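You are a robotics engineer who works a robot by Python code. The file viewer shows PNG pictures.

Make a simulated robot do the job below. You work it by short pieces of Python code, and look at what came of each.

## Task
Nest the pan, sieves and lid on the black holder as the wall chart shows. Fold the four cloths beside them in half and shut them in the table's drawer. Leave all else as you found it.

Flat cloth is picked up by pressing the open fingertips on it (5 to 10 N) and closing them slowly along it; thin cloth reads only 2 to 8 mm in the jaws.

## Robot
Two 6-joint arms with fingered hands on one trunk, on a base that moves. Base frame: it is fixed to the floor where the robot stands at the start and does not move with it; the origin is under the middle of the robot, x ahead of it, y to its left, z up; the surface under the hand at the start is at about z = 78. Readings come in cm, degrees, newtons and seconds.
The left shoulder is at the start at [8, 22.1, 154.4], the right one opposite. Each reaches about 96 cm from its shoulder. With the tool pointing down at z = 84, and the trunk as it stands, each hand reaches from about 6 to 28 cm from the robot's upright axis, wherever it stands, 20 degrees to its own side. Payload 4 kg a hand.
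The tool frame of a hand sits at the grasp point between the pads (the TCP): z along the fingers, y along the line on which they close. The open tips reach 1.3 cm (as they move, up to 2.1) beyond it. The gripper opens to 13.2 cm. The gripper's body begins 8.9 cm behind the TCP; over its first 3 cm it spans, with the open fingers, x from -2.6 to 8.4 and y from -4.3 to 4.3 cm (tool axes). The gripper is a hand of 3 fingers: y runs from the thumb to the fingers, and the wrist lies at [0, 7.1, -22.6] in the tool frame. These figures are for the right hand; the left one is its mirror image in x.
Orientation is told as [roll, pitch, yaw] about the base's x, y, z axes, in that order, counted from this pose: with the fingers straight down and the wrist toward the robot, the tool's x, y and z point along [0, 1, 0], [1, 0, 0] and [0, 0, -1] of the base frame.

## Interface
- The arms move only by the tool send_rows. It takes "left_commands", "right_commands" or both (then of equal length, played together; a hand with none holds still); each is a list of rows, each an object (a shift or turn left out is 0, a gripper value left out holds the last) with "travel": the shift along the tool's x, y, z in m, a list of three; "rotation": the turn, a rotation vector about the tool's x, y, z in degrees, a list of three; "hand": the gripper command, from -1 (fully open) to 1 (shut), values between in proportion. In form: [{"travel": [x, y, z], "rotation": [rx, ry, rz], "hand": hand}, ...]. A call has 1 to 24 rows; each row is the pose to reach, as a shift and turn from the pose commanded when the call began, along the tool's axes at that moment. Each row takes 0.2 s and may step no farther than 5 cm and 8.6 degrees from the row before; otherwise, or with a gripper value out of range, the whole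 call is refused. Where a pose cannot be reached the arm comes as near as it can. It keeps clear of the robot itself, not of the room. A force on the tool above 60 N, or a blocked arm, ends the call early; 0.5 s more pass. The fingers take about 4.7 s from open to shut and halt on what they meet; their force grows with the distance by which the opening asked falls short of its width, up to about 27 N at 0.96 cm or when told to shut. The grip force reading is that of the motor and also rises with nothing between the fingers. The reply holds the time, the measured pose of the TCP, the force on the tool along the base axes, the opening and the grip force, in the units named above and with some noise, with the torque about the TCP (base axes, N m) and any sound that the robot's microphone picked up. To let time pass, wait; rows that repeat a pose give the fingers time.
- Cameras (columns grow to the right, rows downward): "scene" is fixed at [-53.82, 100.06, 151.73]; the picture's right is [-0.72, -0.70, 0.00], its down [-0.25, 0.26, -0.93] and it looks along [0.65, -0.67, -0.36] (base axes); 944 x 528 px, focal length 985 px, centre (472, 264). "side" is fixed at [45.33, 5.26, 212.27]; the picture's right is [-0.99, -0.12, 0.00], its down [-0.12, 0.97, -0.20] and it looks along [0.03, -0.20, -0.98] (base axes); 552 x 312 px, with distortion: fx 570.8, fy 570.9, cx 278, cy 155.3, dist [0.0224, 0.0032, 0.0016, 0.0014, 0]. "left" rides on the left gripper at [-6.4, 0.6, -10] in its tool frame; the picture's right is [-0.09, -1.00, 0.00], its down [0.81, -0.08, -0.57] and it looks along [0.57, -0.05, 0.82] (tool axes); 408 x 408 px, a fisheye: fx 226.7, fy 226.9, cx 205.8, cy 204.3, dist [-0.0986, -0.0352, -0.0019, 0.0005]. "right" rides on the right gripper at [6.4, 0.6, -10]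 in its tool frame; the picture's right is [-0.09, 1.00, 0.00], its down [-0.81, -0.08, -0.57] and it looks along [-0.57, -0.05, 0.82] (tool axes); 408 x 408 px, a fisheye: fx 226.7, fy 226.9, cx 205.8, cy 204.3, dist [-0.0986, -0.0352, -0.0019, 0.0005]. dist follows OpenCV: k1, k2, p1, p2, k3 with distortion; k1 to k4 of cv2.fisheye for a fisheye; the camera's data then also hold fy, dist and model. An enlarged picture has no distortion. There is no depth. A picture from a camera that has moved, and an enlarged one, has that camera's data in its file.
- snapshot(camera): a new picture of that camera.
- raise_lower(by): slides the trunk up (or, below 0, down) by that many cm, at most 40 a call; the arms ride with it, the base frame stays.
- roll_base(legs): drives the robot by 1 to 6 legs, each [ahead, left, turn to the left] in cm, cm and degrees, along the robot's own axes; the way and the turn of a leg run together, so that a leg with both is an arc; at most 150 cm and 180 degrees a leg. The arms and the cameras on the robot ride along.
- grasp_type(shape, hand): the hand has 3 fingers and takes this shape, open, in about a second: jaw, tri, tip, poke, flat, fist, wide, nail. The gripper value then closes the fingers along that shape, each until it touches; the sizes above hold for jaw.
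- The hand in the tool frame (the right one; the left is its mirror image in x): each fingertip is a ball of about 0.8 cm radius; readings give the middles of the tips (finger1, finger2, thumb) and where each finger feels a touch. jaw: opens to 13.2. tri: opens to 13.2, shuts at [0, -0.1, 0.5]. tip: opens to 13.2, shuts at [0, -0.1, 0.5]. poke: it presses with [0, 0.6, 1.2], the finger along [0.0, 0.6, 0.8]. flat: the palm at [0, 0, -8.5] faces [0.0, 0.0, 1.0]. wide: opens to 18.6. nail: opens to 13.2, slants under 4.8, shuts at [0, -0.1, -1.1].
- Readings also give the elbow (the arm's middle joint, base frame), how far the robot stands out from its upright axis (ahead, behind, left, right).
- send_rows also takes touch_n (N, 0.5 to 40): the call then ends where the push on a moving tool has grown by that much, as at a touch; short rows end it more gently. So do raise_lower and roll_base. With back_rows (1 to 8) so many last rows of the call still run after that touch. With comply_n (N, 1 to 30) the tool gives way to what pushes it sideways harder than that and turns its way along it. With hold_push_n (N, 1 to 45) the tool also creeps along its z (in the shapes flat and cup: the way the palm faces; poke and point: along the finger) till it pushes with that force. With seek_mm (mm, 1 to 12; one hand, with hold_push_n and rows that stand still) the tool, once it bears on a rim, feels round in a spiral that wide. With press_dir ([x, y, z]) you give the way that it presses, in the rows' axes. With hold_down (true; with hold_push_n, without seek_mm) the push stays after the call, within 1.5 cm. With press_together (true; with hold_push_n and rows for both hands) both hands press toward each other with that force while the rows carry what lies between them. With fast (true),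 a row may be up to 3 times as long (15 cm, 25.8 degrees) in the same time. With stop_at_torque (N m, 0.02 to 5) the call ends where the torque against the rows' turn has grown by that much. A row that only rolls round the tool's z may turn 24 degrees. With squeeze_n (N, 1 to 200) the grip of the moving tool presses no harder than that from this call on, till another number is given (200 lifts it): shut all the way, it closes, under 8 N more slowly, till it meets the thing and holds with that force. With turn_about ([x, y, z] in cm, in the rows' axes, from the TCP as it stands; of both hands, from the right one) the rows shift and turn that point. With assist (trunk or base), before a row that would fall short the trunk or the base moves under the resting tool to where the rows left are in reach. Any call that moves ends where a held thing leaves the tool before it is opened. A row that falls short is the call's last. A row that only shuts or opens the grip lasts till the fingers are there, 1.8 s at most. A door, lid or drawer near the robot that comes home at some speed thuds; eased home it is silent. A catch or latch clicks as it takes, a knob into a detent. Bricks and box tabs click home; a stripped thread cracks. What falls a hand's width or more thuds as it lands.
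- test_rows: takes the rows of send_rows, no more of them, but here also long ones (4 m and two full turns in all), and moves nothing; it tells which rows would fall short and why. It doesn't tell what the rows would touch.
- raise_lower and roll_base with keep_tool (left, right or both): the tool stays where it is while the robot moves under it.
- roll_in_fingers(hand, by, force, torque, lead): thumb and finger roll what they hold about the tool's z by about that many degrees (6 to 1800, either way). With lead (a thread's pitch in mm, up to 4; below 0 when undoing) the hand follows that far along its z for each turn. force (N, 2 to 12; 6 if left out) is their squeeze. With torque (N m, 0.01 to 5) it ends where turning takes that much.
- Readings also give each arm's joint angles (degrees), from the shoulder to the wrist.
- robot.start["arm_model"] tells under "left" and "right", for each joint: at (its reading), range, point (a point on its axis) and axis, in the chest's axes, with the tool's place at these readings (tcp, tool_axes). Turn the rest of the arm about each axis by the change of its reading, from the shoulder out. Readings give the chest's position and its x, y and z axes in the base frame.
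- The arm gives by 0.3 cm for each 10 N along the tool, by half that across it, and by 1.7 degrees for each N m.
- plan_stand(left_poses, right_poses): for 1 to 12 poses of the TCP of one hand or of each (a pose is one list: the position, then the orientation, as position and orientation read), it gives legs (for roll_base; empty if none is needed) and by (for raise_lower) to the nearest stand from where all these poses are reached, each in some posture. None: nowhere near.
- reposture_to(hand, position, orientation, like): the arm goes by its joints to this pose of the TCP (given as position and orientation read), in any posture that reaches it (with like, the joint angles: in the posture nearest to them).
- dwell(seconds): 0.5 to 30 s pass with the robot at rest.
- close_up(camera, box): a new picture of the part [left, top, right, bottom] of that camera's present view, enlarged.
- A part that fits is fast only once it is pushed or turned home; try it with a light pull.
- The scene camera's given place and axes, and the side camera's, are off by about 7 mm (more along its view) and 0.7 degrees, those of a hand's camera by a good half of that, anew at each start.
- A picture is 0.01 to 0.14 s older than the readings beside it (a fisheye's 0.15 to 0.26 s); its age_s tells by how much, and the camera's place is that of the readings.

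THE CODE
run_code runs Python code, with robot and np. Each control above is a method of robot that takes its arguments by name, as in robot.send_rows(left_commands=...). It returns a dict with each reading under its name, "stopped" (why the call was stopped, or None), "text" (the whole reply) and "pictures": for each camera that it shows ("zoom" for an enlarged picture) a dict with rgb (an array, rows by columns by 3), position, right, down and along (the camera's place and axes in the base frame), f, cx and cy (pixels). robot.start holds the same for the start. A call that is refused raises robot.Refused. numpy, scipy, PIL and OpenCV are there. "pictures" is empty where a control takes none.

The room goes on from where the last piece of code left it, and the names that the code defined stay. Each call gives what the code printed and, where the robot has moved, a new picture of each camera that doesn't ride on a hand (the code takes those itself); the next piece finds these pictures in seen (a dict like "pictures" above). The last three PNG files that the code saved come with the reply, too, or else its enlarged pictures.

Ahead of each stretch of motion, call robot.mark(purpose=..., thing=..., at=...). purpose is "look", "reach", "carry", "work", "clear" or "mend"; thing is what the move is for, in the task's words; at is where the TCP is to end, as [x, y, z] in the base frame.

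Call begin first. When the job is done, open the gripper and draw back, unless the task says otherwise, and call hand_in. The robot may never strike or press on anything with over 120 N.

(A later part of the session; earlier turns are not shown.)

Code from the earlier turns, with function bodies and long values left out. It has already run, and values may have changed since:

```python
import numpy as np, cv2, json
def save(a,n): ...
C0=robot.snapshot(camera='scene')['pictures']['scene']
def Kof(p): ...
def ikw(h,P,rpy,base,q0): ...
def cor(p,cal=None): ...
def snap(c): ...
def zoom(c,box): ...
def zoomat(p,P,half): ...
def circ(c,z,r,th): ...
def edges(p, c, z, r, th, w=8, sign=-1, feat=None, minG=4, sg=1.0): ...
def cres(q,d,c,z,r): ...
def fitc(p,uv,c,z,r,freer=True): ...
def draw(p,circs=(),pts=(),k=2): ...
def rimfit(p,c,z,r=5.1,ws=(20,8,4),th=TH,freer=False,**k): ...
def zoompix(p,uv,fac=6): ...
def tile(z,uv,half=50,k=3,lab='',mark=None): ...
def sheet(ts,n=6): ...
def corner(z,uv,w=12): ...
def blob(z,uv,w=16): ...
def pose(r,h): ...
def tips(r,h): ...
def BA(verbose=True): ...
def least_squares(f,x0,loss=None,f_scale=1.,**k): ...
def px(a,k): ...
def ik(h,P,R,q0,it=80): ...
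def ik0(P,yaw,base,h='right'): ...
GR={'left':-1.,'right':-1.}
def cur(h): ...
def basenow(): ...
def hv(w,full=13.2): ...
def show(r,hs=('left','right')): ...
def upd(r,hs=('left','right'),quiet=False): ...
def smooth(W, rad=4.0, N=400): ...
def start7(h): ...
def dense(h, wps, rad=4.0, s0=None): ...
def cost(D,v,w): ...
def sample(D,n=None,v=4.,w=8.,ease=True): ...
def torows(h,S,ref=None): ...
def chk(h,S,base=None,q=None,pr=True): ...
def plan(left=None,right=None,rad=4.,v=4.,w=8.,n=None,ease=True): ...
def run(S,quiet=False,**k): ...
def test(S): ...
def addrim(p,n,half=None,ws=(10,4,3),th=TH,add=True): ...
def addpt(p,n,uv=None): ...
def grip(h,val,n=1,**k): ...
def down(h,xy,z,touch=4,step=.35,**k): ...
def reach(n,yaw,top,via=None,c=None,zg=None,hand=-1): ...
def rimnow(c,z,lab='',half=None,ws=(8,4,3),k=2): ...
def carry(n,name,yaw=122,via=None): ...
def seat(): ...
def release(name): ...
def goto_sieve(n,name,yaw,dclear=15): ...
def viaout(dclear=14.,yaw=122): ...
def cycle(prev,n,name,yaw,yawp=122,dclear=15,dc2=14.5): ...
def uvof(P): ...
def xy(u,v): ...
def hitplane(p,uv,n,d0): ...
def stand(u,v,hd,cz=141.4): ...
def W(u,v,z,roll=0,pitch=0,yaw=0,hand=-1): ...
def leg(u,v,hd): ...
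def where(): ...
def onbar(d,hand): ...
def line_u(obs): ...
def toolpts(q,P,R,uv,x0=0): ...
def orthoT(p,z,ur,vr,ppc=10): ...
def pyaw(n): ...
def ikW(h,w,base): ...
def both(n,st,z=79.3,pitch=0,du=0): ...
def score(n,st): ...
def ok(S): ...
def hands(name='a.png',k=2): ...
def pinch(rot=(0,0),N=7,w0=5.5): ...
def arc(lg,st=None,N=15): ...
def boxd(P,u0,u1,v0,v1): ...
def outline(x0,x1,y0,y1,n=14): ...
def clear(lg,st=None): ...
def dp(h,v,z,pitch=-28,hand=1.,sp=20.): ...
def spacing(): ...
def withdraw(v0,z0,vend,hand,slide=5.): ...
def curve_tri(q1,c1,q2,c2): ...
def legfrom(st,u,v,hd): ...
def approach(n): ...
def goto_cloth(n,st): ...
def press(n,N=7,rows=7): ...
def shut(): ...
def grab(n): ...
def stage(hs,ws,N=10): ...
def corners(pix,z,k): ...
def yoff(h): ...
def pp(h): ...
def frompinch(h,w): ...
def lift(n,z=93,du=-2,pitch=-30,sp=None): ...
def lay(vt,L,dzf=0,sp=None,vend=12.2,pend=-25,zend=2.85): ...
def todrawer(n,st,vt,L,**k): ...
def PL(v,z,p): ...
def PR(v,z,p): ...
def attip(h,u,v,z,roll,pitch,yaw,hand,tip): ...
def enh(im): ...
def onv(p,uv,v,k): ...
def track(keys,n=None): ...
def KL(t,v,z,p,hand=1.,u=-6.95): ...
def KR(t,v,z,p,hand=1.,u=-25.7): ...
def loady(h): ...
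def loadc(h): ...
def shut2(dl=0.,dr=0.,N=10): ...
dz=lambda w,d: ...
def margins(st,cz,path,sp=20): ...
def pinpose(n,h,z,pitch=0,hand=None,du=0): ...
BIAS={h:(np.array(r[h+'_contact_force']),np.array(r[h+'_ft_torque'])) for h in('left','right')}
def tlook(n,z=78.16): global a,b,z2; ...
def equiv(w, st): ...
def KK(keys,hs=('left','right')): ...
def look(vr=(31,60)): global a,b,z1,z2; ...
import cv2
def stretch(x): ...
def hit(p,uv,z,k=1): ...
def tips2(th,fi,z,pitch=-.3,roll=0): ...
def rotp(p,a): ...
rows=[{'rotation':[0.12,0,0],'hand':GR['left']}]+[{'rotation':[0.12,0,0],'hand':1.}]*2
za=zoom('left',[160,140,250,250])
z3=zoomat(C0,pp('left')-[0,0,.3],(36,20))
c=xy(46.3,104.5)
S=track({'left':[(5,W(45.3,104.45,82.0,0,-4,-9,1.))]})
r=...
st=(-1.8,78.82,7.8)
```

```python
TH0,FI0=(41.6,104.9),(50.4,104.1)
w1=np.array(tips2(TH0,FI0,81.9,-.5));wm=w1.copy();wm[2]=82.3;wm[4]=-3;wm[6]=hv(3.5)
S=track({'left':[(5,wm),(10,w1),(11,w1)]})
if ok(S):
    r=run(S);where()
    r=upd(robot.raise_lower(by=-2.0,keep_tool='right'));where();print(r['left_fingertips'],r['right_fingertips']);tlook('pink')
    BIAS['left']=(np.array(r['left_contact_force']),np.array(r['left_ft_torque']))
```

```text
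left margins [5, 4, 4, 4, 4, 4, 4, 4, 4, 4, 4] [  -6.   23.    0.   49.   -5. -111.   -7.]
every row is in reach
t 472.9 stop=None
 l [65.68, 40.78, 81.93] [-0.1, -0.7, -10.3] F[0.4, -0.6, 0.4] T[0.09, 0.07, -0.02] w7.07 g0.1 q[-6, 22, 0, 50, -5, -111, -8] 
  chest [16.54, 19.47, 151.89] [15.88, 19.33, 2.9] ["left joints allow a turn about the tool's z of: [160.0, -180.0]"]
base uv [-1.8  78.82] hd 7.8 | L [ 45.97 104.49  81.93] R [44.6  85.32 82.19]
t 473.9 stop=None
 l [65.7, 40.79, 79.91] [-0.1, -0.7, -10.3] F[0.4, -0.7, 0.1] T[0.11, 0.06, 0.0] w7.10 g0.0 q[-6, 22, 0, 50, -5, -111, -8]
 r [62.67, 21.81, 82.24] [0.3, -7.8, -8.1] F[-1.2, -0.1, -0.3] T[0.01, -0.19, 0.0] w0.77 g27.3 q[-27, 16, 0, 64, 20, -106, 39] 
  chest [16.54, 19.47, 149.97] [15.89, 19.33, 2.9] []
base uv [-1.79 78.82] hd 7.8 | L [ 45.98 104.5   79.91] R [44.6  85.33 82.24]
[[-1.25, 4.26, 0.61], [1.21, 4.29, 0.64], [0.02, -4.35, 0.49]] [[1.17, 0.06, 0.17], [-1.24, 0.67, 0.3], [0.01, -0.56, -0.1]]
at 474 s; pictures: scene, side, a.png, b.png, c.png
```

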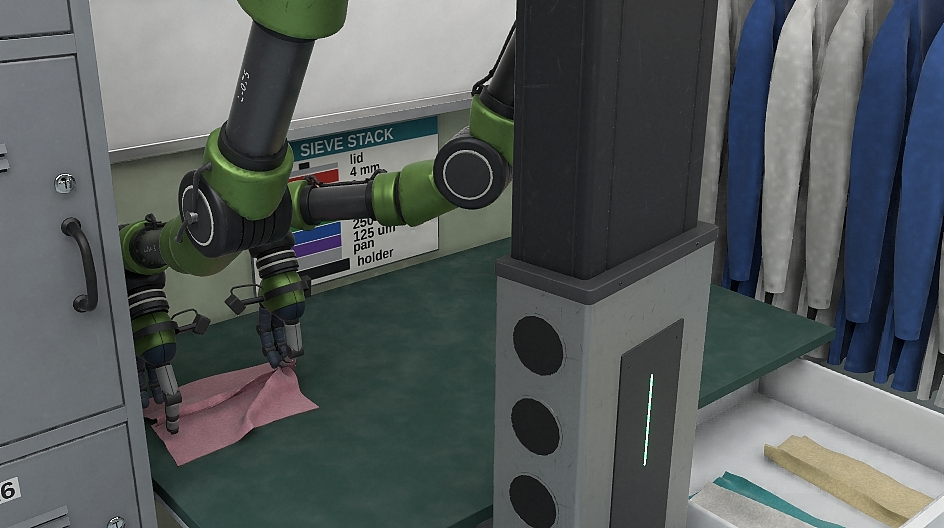

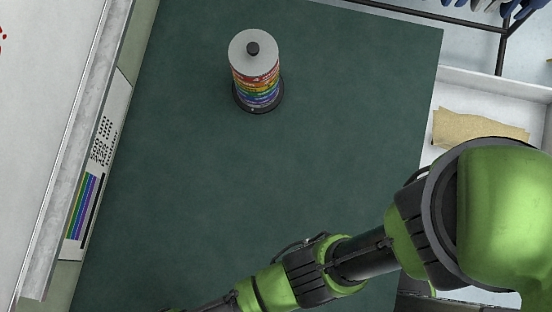

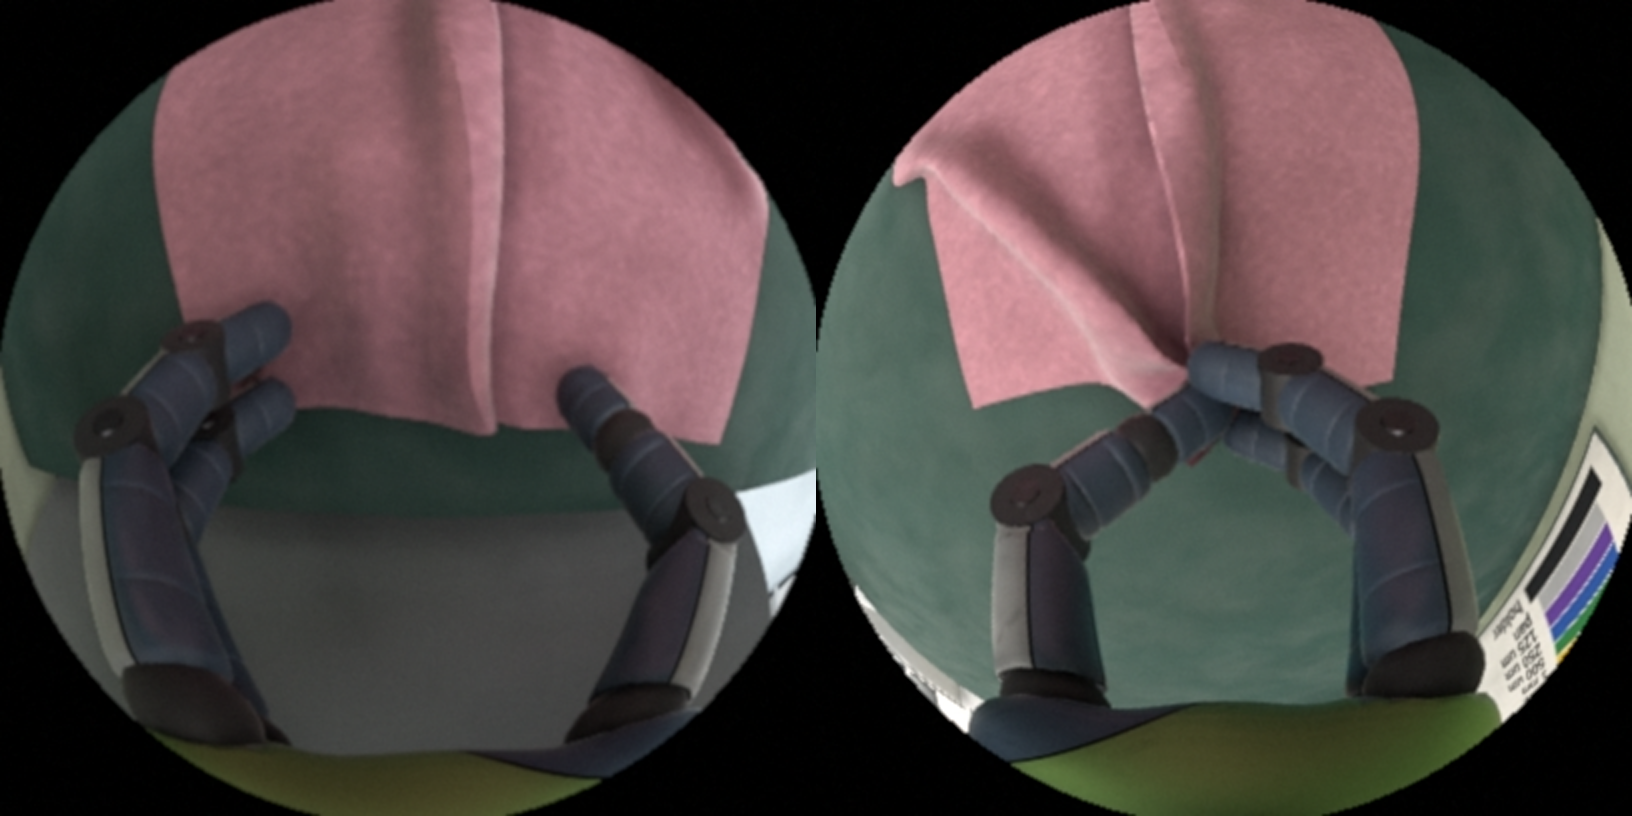

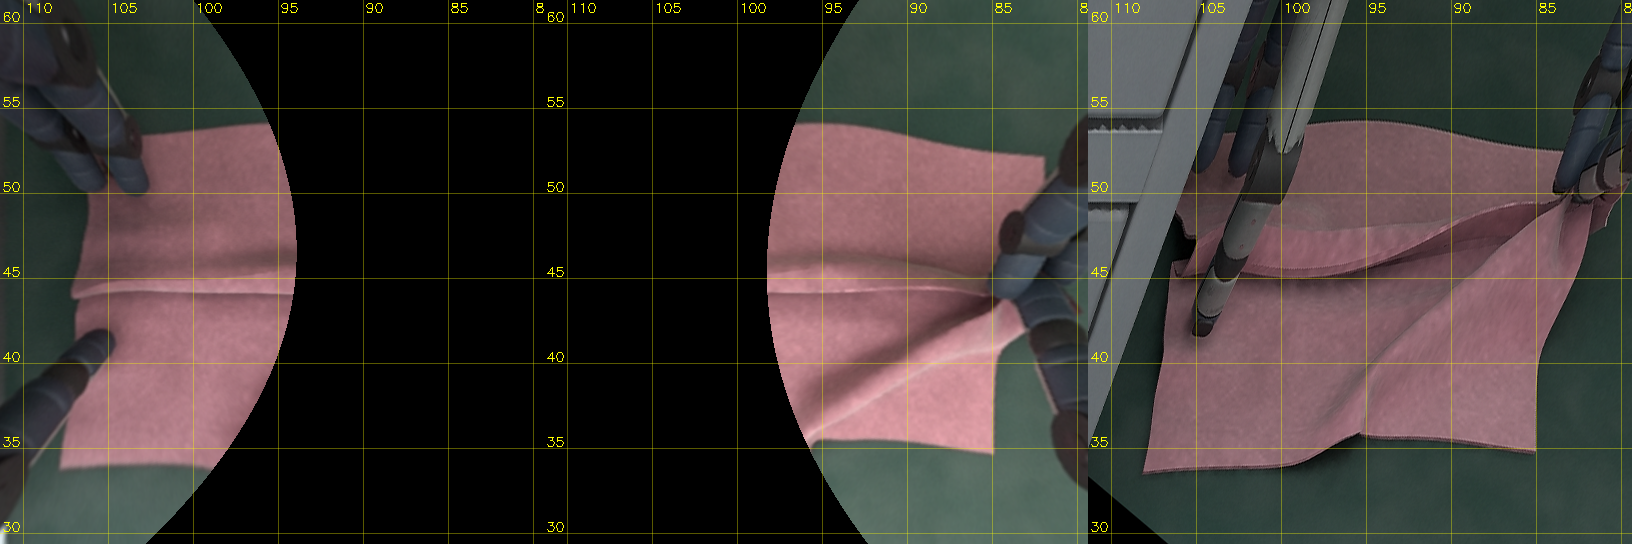

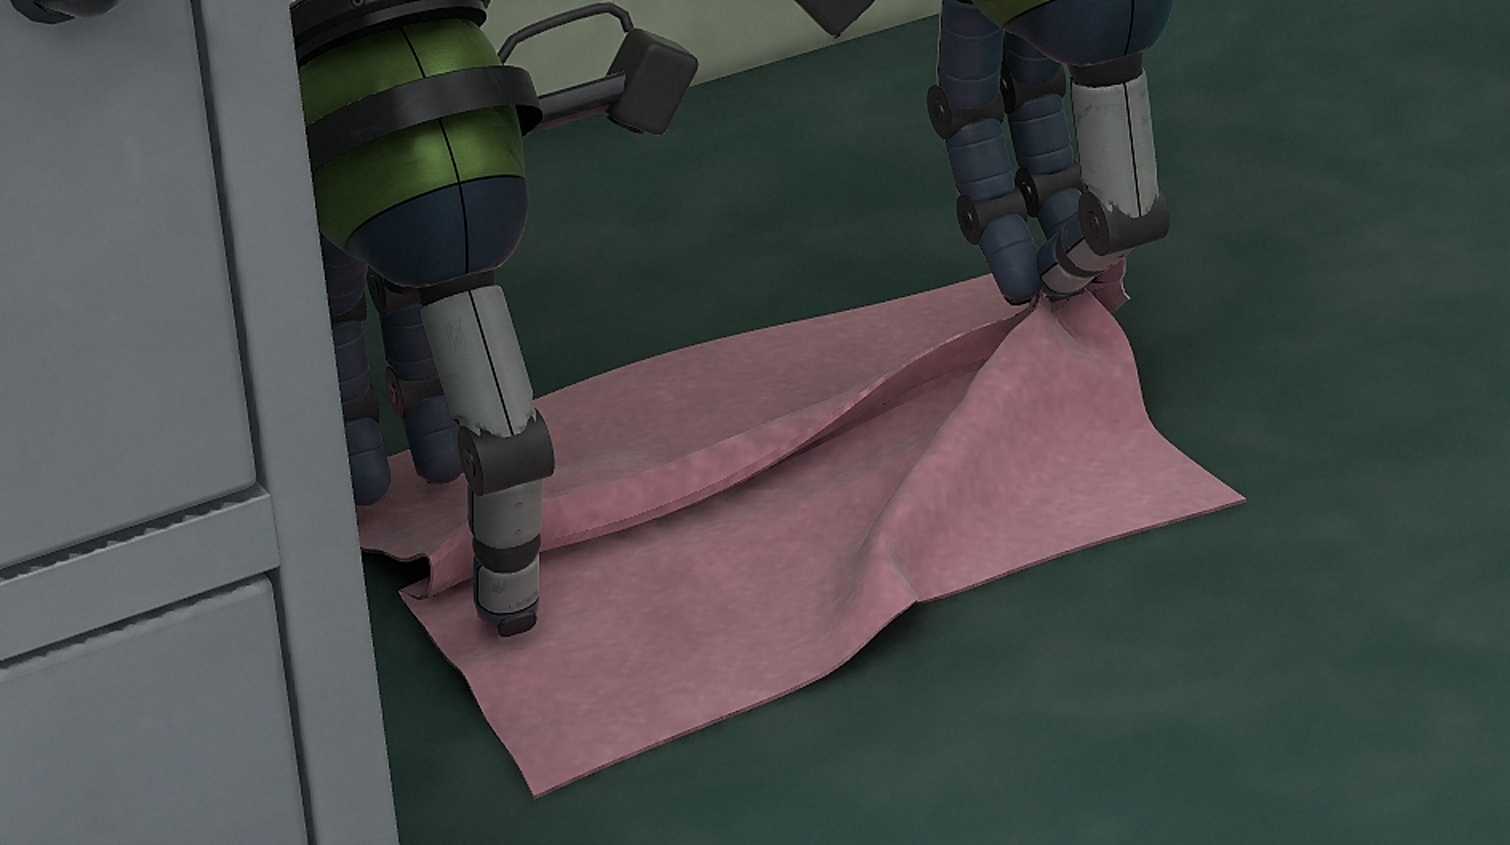

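```python
ks=[tips2(TH0,FI0,79.55,-.35)]*4+[tips2((41.6-.5*f,104.9-.1*f),(50.4+5.1*f,104.1-1.2*f-.6*f*f),79.55-.25*f*f,-.3) for f in np.r_[np.linspace(.08,1,13),1,1]]
S={'left':np.array(ks)};chk('left',S['left'])
r=run(S,hold_push_n=9);where();print(loadc('left'),r['left_fingertips'],r['right_fingertips']);tlook('pink')
```

```text
left margins [5, 5, 5, 5, 5, 6, 6, 6, 7, 7, 7, 8, 8, 9, 9, 10, 10, 10, 10] [  -8.   30.    0.   36.   -7. -105.  -10.]
t 478.3 stop=None
 l [68.09, 39.64, 79.39] [0.2, -0.2, -14.7] F[-1.2, 0.5, 11.1] T[0.0, -0.09, 0.0] w12.96 g4.2 q[-7, 30, 0, 36, -7, -105, -10] 
  chest [16.38, 19.4, 149.99] [15.88, 19.32, 2.9] ['left_mean force: [0.46, -0.42, 7.9]', 'right_mean force: [-1.17, 0.38, -0.37]', "left joints allow a turn about the tool's z of: [160.0, -180.0]"]
base uv [-1.8  78.81] hd 7.8 | L [ 48.47 103.56  79.39] R [44.53 85.29 82.23]
{'N': 11.0, 'y': 1.6, 'x': -0.6} [[-1.18, 7.19, 0.58], [1.2, 7.08, 0.55], [-0.05, -7.13, 0.48]] [[1.17, 0.06, 0.17], [-1.24, 0.67, 0.3], [0.01, -0.56, -0.1]]
at 478 s; pictures: scene, side, a.png, b.png, c.png
```

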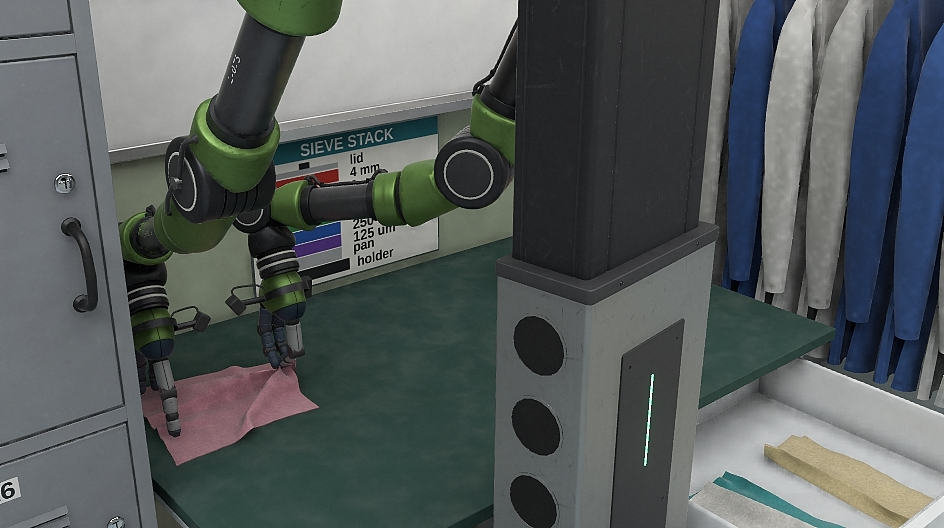

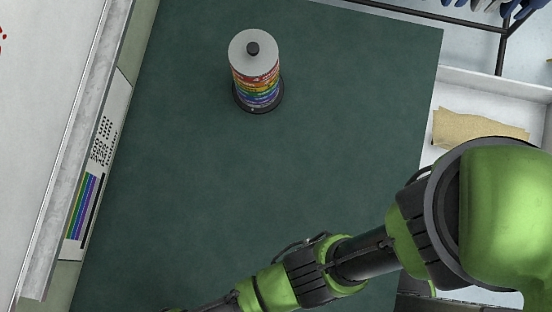

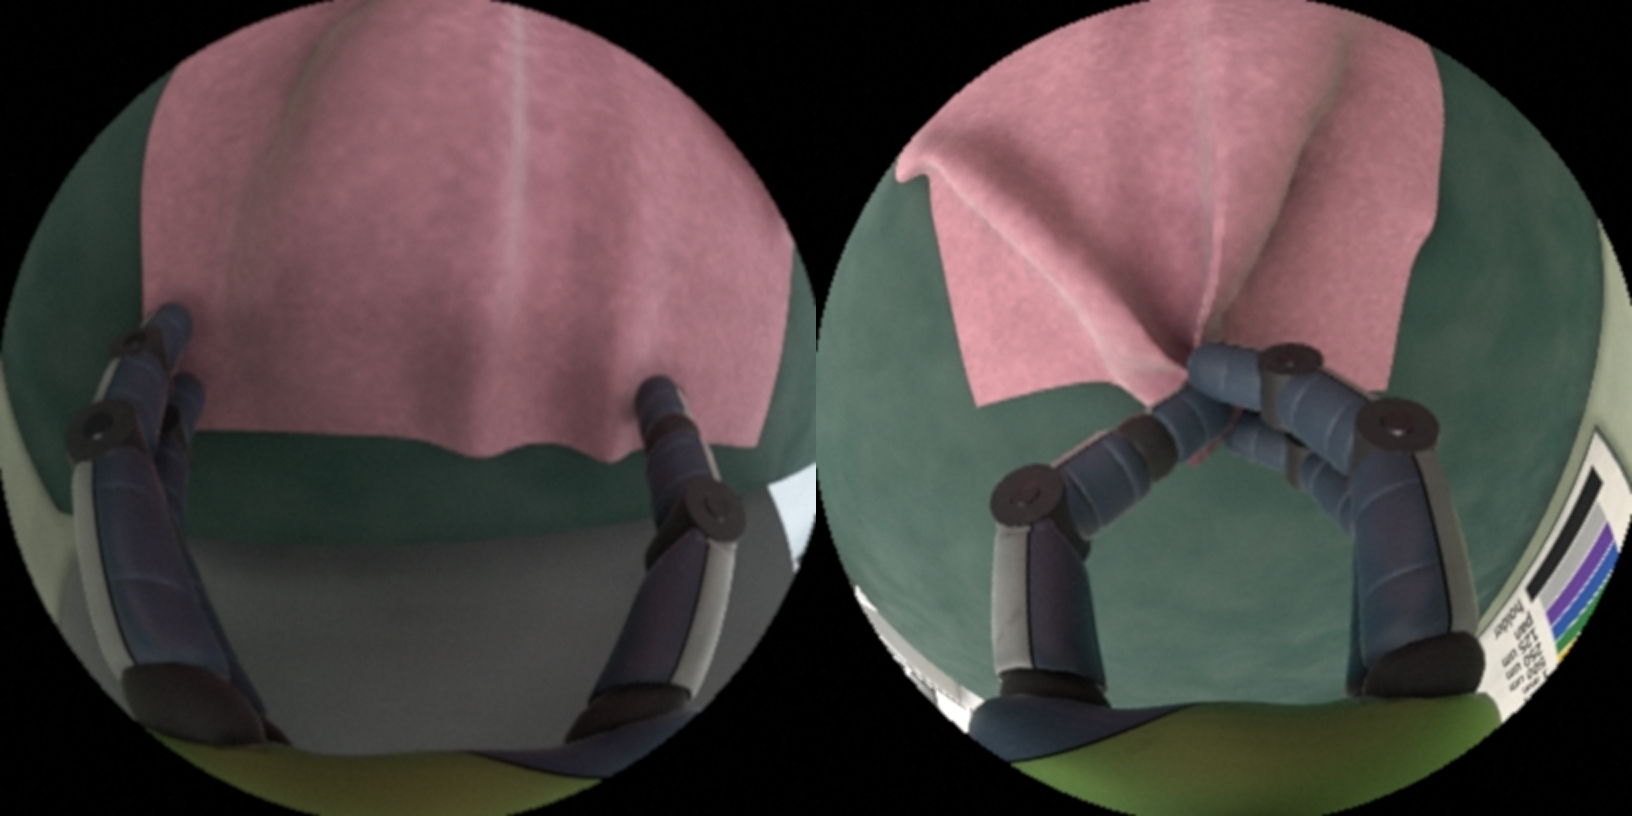

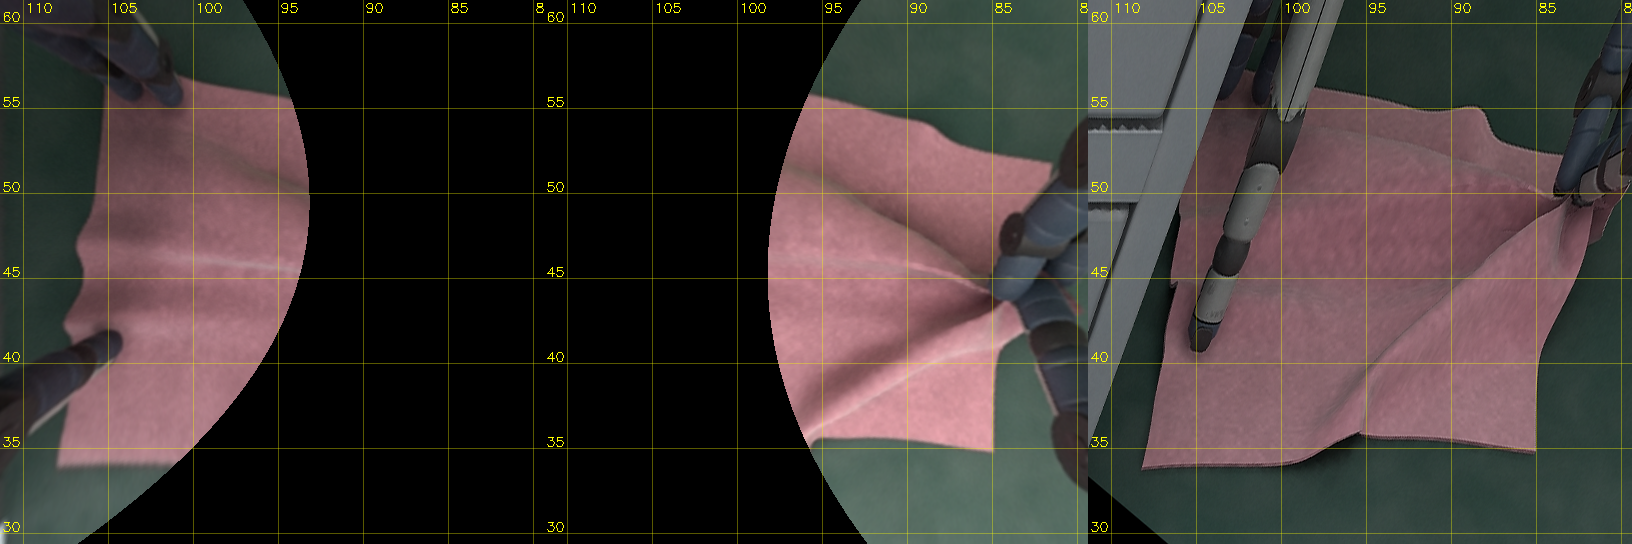

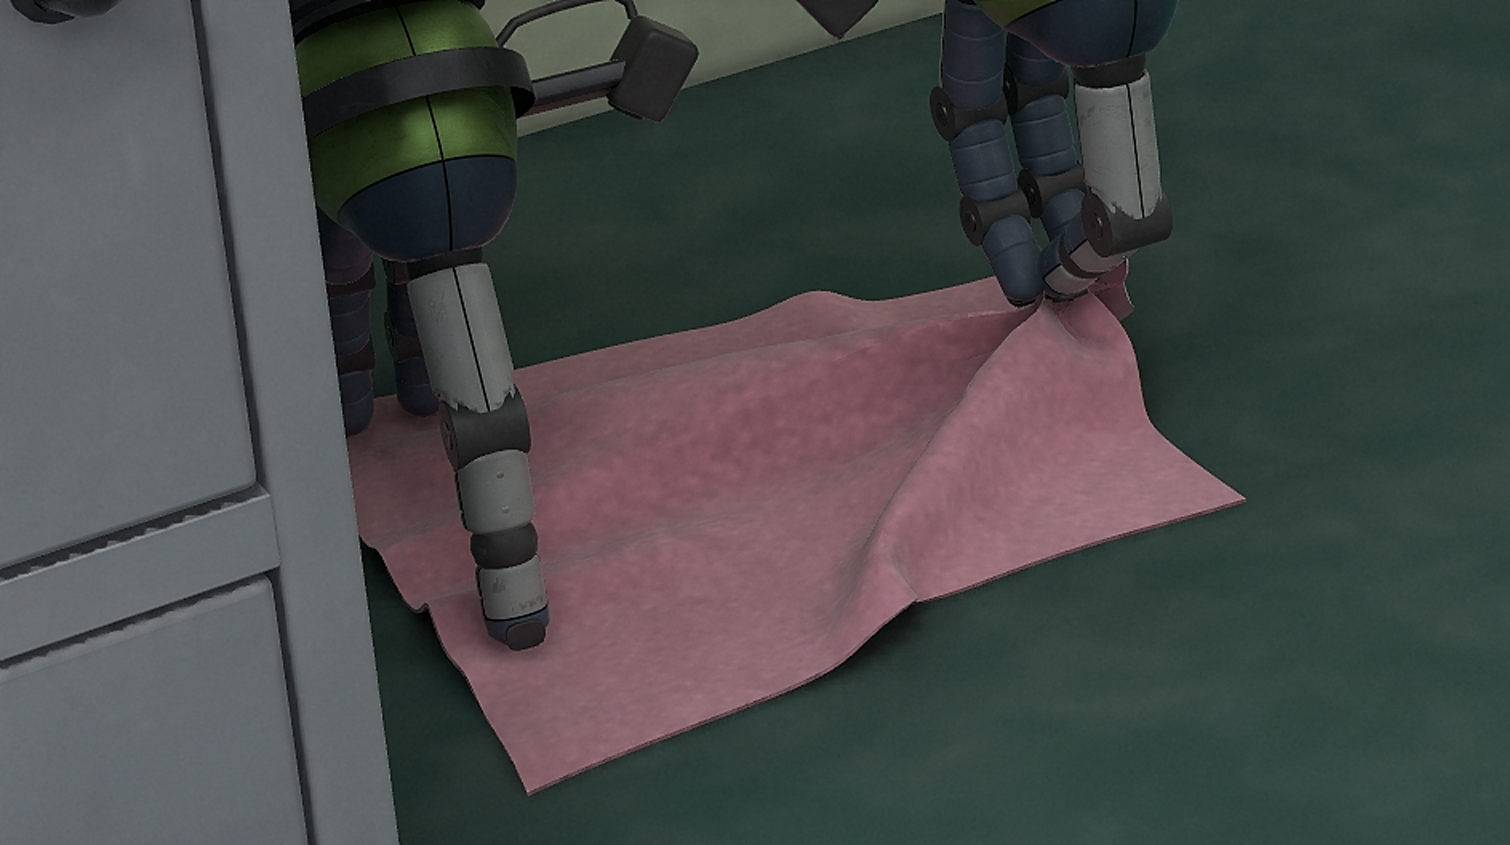

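```python
w0=start7('left');w0[2]=81.0;w0[4]=-2
TH1,FI1=(41.7,104.8),(49.9,103.7)
w1=np.array(tips2(TH1,FI1,80.5,-.8));wm=np.array(tips2((41.6,104.8),(50.6,103.6),81.2,-2.5))
S=track({'left':[(2,w0),(8,wm),(11,w1)]})
if ok(S):
    r=run(S);where();print(r['left_fingertips'],r['right_fingertips']);tlook('pink')
    BIAS['left']=(np.array(r['left_contact_force']),np.array(r['left_ft_torque']))
```

```text
left margins [7, 6, 5, 5, 4, 3, 3, 2, 2, 3, 3] [  -6.   22.    0.   51.   -6. -112.  -10.]
every row is in reach
t 481.1 stop=None
 l [65.37, 40.56, 80.14] [0.0, -0.9, -12.7] F[0.4, -0.8, 0.5] T[0.14, 0.04, 0.01] w6.50 g0.1 q[-6, 21, 0, 52, -6, -112, -10] 
  chest [16.53, 19.46, 149.98] [15.88, 19.33, 2.9] ["left joints allow a turn about the tool's z of: [160.0, -180.0]"]
base uv [-1.8  78.82] hd 7.8 | L [ 45.68 104.24  80.14] R [44.58 85.33 82.2 ]
[[-1.16, 3.98, 0.46], [1.18, 4.06, 0.5], [0.04, -4.12, 0.45]] [[1.17, 0.06, 0.17], [-1.24, 0.67, 0.3], [0.01, -0.56, -0.1]]
at 481 s; pictures: scene, side, a.png, b.png, c.png
```

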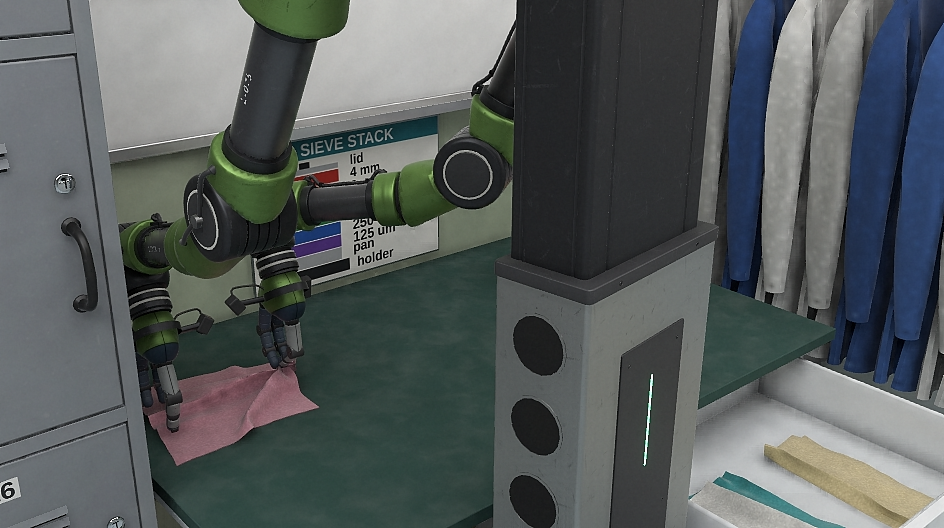

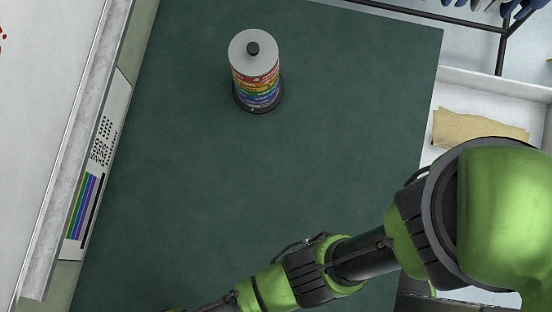

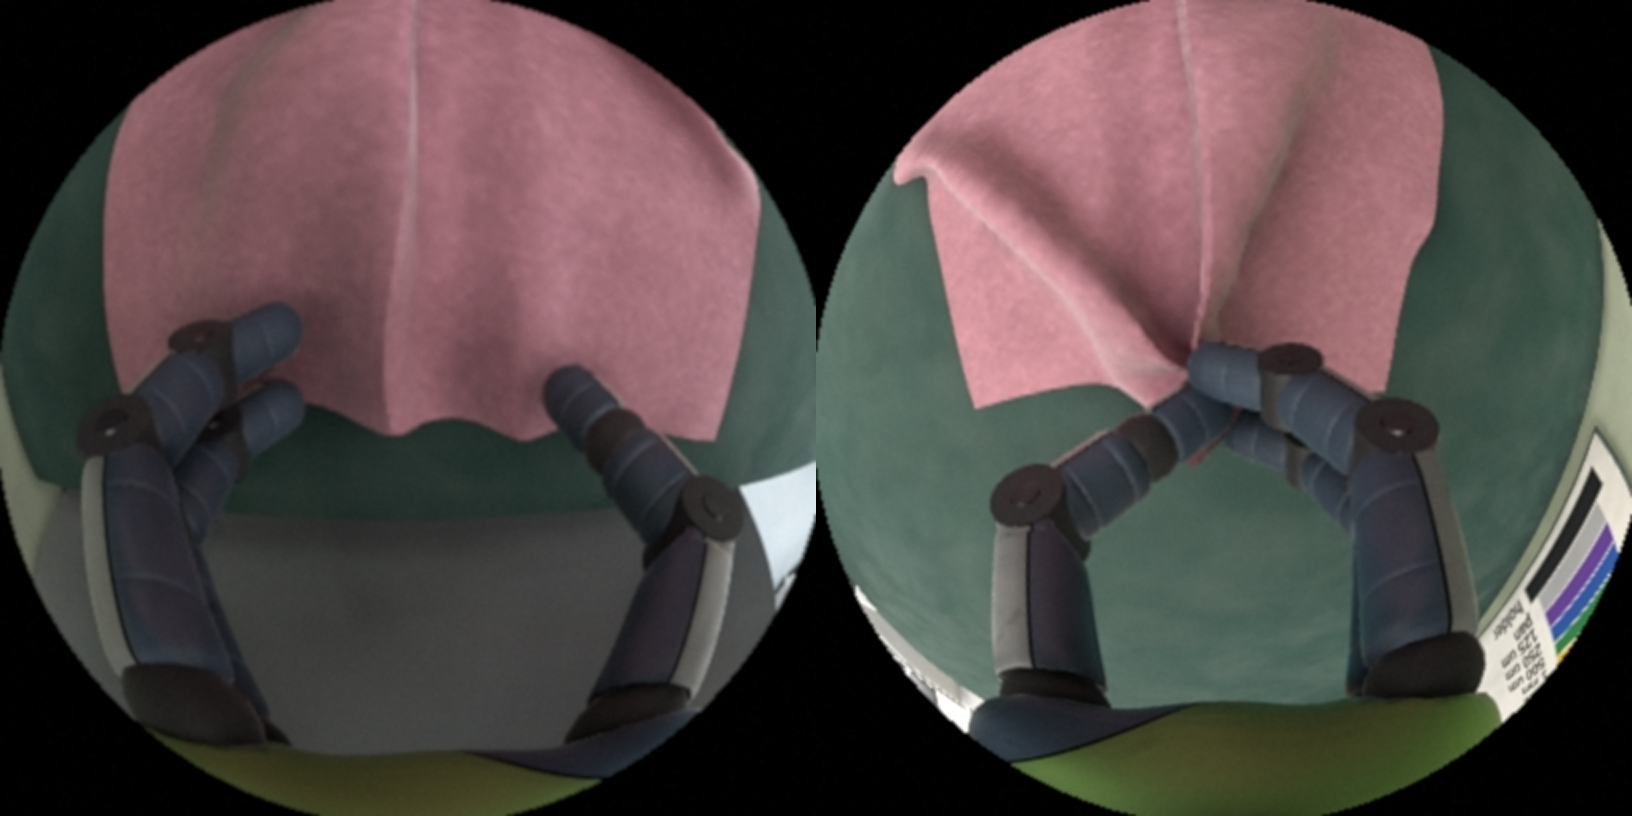

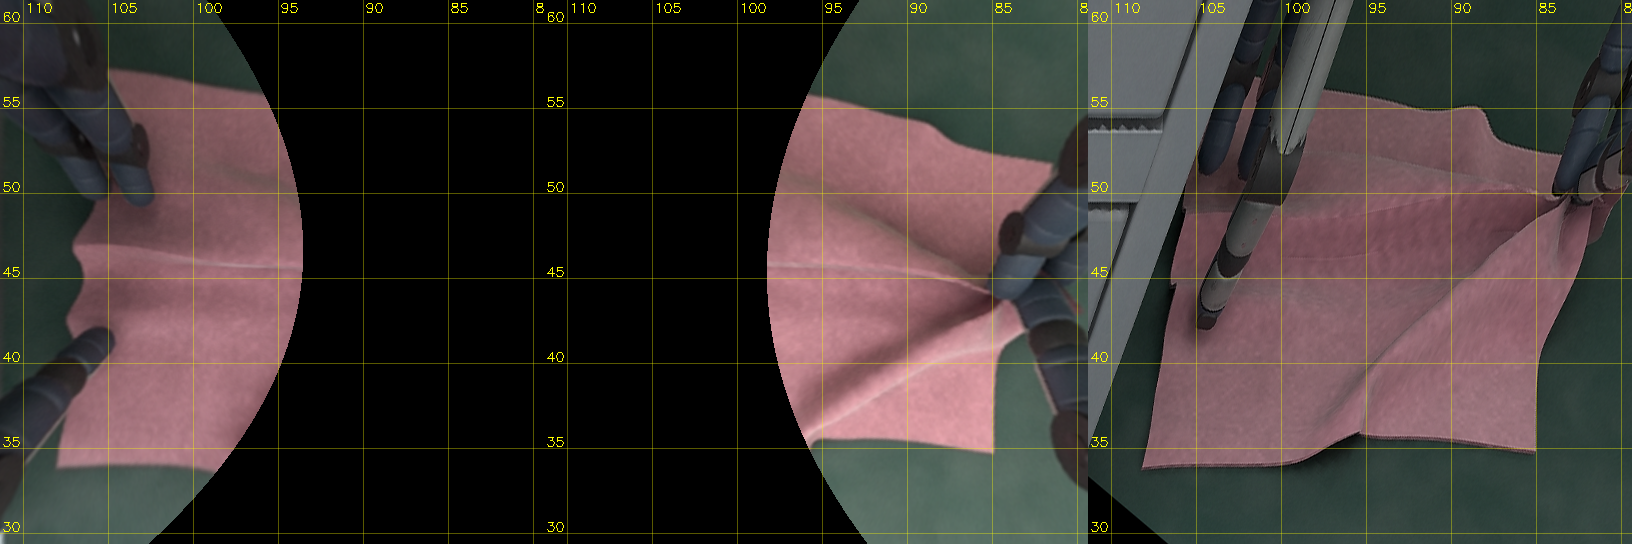

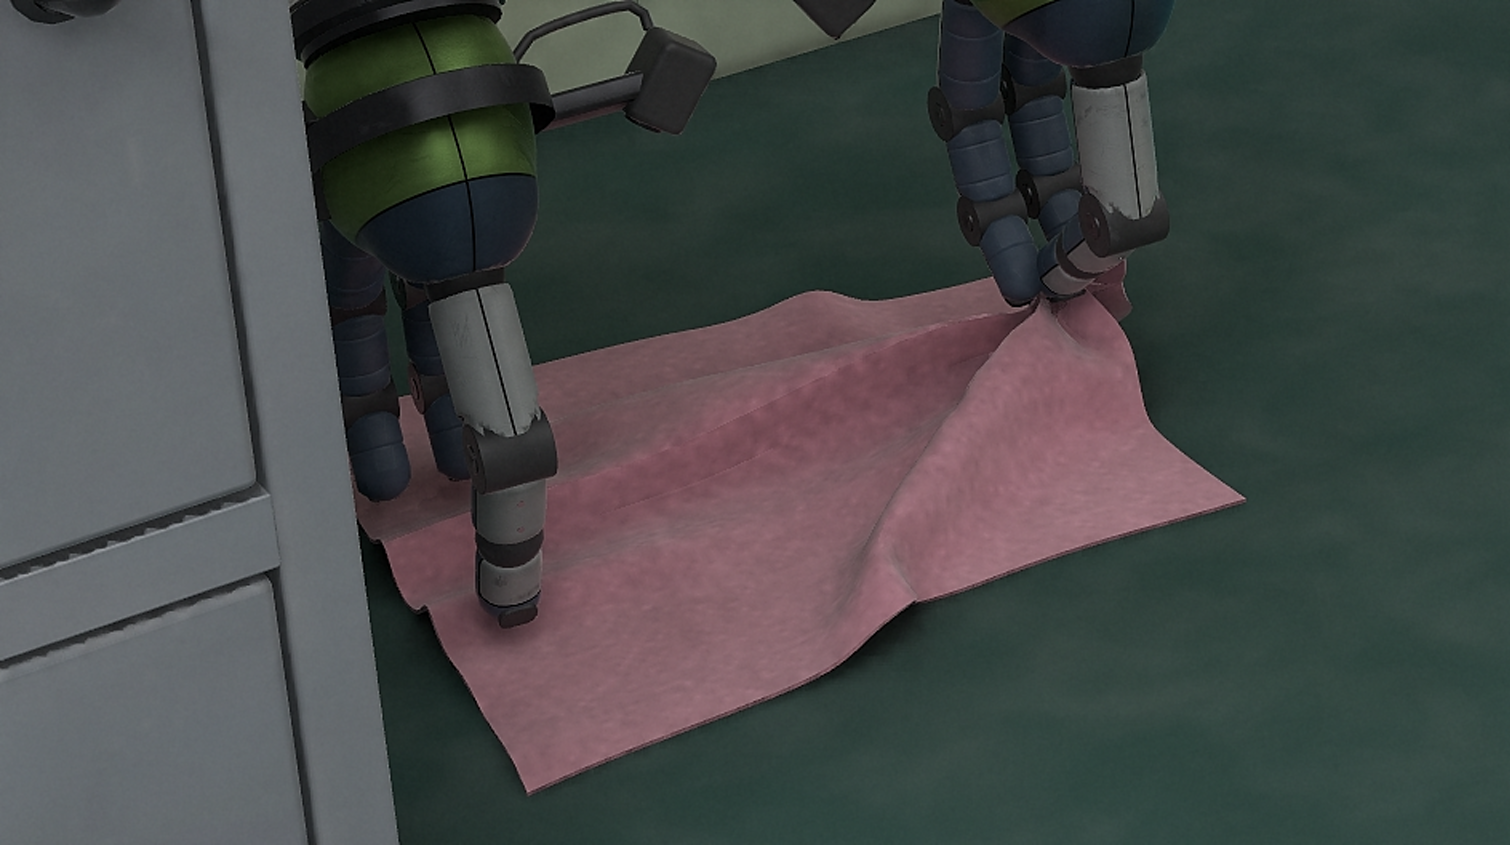

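```python
c=xy(45.6,104.2);robot.mark(purpose='work',thing='pink cloth',at=[float(c[0]),float(c[1]),79.4])
TH1,FI1=(41.5,104.8),(49.35,103.75)
S={'left':np.array([tips2(TH1,FI1,z_,-.55) for z_ in(79.9,79.6,79.5,79.5,79.5,79.5,79.5)])};chk('left',S['left'])
r=run(S,hold_push_n=10);where();print(loadc('left'),r['left_fingertips'],r.get('left_touch'))
```

```text
left margins [4, 4, 5, 5, 5, 5, 5] [  -6.   22.    0.   49.   -6. -110.   -9.]
t 483.1 stop=None
 l [65.23, 40.59, 79.45] [-0.1, -0.8, -12.3] F[-0.7, -0.1, 11.3] T[0.07, -0.15, -0.02] w6.11 g0.1 q[-6, 22, 0, 50, -6, -110, -9] 
  chest [16.39, 19.42, 149.98] [15.88, 19.33, 2.9] ['left_mean force: [-0.55, -0.26, 12.71]', 'left_touch: [-, -, [0.14, -4.39, 1.4]]', 'right_mean force: [-1.87, 0.21, -0.34]', "left joints allow a turn about the tool's z of: [160.0, -180.0]"]
base uv [-1.8  78.82] hd 7.8 | L [ 45.53 104.26  79.45] R [44.55 85.29 82.21]
{'N': 10.8, 'y': 1.9, 'x': -0.3} [[-1.2, 3.92, 0.48], [1.16, 3.86, 0.43], [0.0, -4.06, 0.41]] [None, None, [0.14, -4.39, 1.4]]
at 483 s; pictures: scene, side
```

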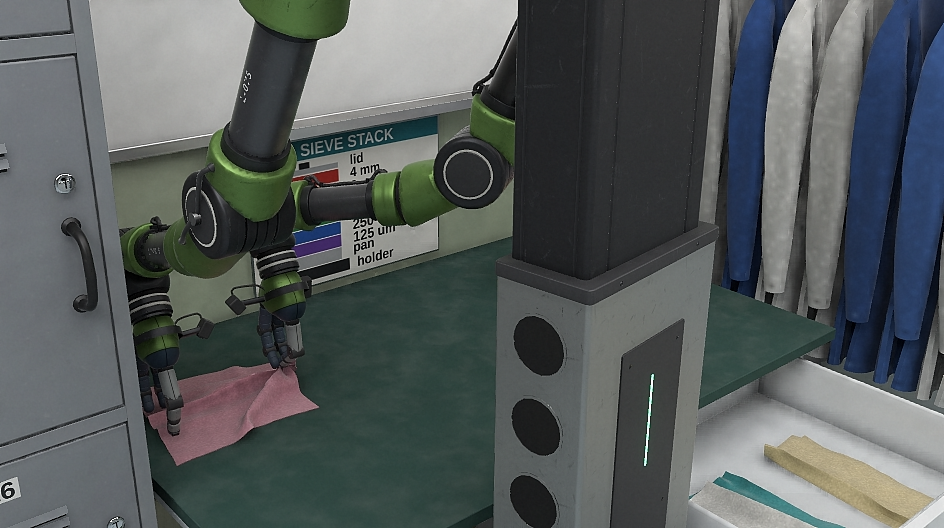

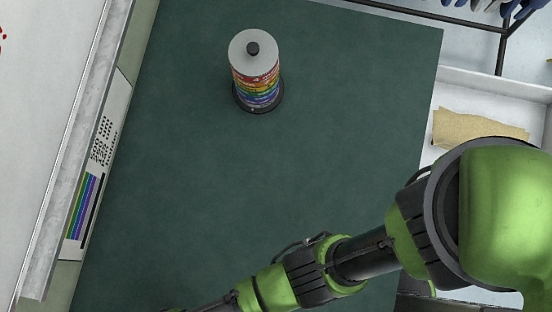

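```python
rows=[{'rotation':[-0.3,0,0],'hand':GR['left']}]*2+[{'rotation':[-0.3,0,0],'hand':hv(w)} for w in(5.6,5.0,4.4,3.8,3.3,3.3,3.3,3.3)]
r=robot.send_rows(left_commands=rows,hold_push_n=10);GR['left']=hv(3.3);upd(r);where();print(loadc('left'),r['left_fingertips'],r.get('left_touch'));tlook('pink')
za=zoom('left',[140,140,270,250]);z3=zoomat(C0,pp('left')-[0,0,.3],(36,20));save(np.hstack([cv2.resize(stretch(za['rgb']),(528,528)),stretch(z3['rgb'])]),'c.png')
```

```text
t 487.8 stop=None
 l [65.23, 40.56, 79.27] [0.0, -1.0, -12.4] F[0.0, -1.3, 11.2] T[0.06, -0.06, -0.02] w1.54 g0.6 q[-6, 22, 0, 50, -6, -110, -9]
 r [62.61, 21.78, 82.21] [0.3, -7.8, -8.1] F[-1.8, 0.2, -0.6] T[0.0, -0.32, -0.01] w0.77 g27.0 q[-27, 16, 0, 64, 20, -106, 39] 
  chest [16.4, 19.41, 149.98] [15.88, 19.33, 2.9] ['left_mean force: [1.6, -1.02, 9.38]', 'left_touch: [-, -, [0.01, -1.12, 1.33]]', 'right_mean force: [-1.92, 0.23, -0.55]', "left joints allow a turn about the tool's z of: [160.0, -180.0]"]
base uv [-1.8  78.82] hd 7.8 | L [ 45.54 104.23  79.27] R [44.55 85.29 82.21]
{'N': 10.7, 'y': 1.1, 'x': -0.5} [[-1.25, 1.26, 0.32], [1.21, 1.3, 0.3], [0.05, -1.09, 0.24]] [None, None, [0.01, -1.12, 1.33]]
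at 488 s; pictures: scene, side, a.png, b.png, c.png
```

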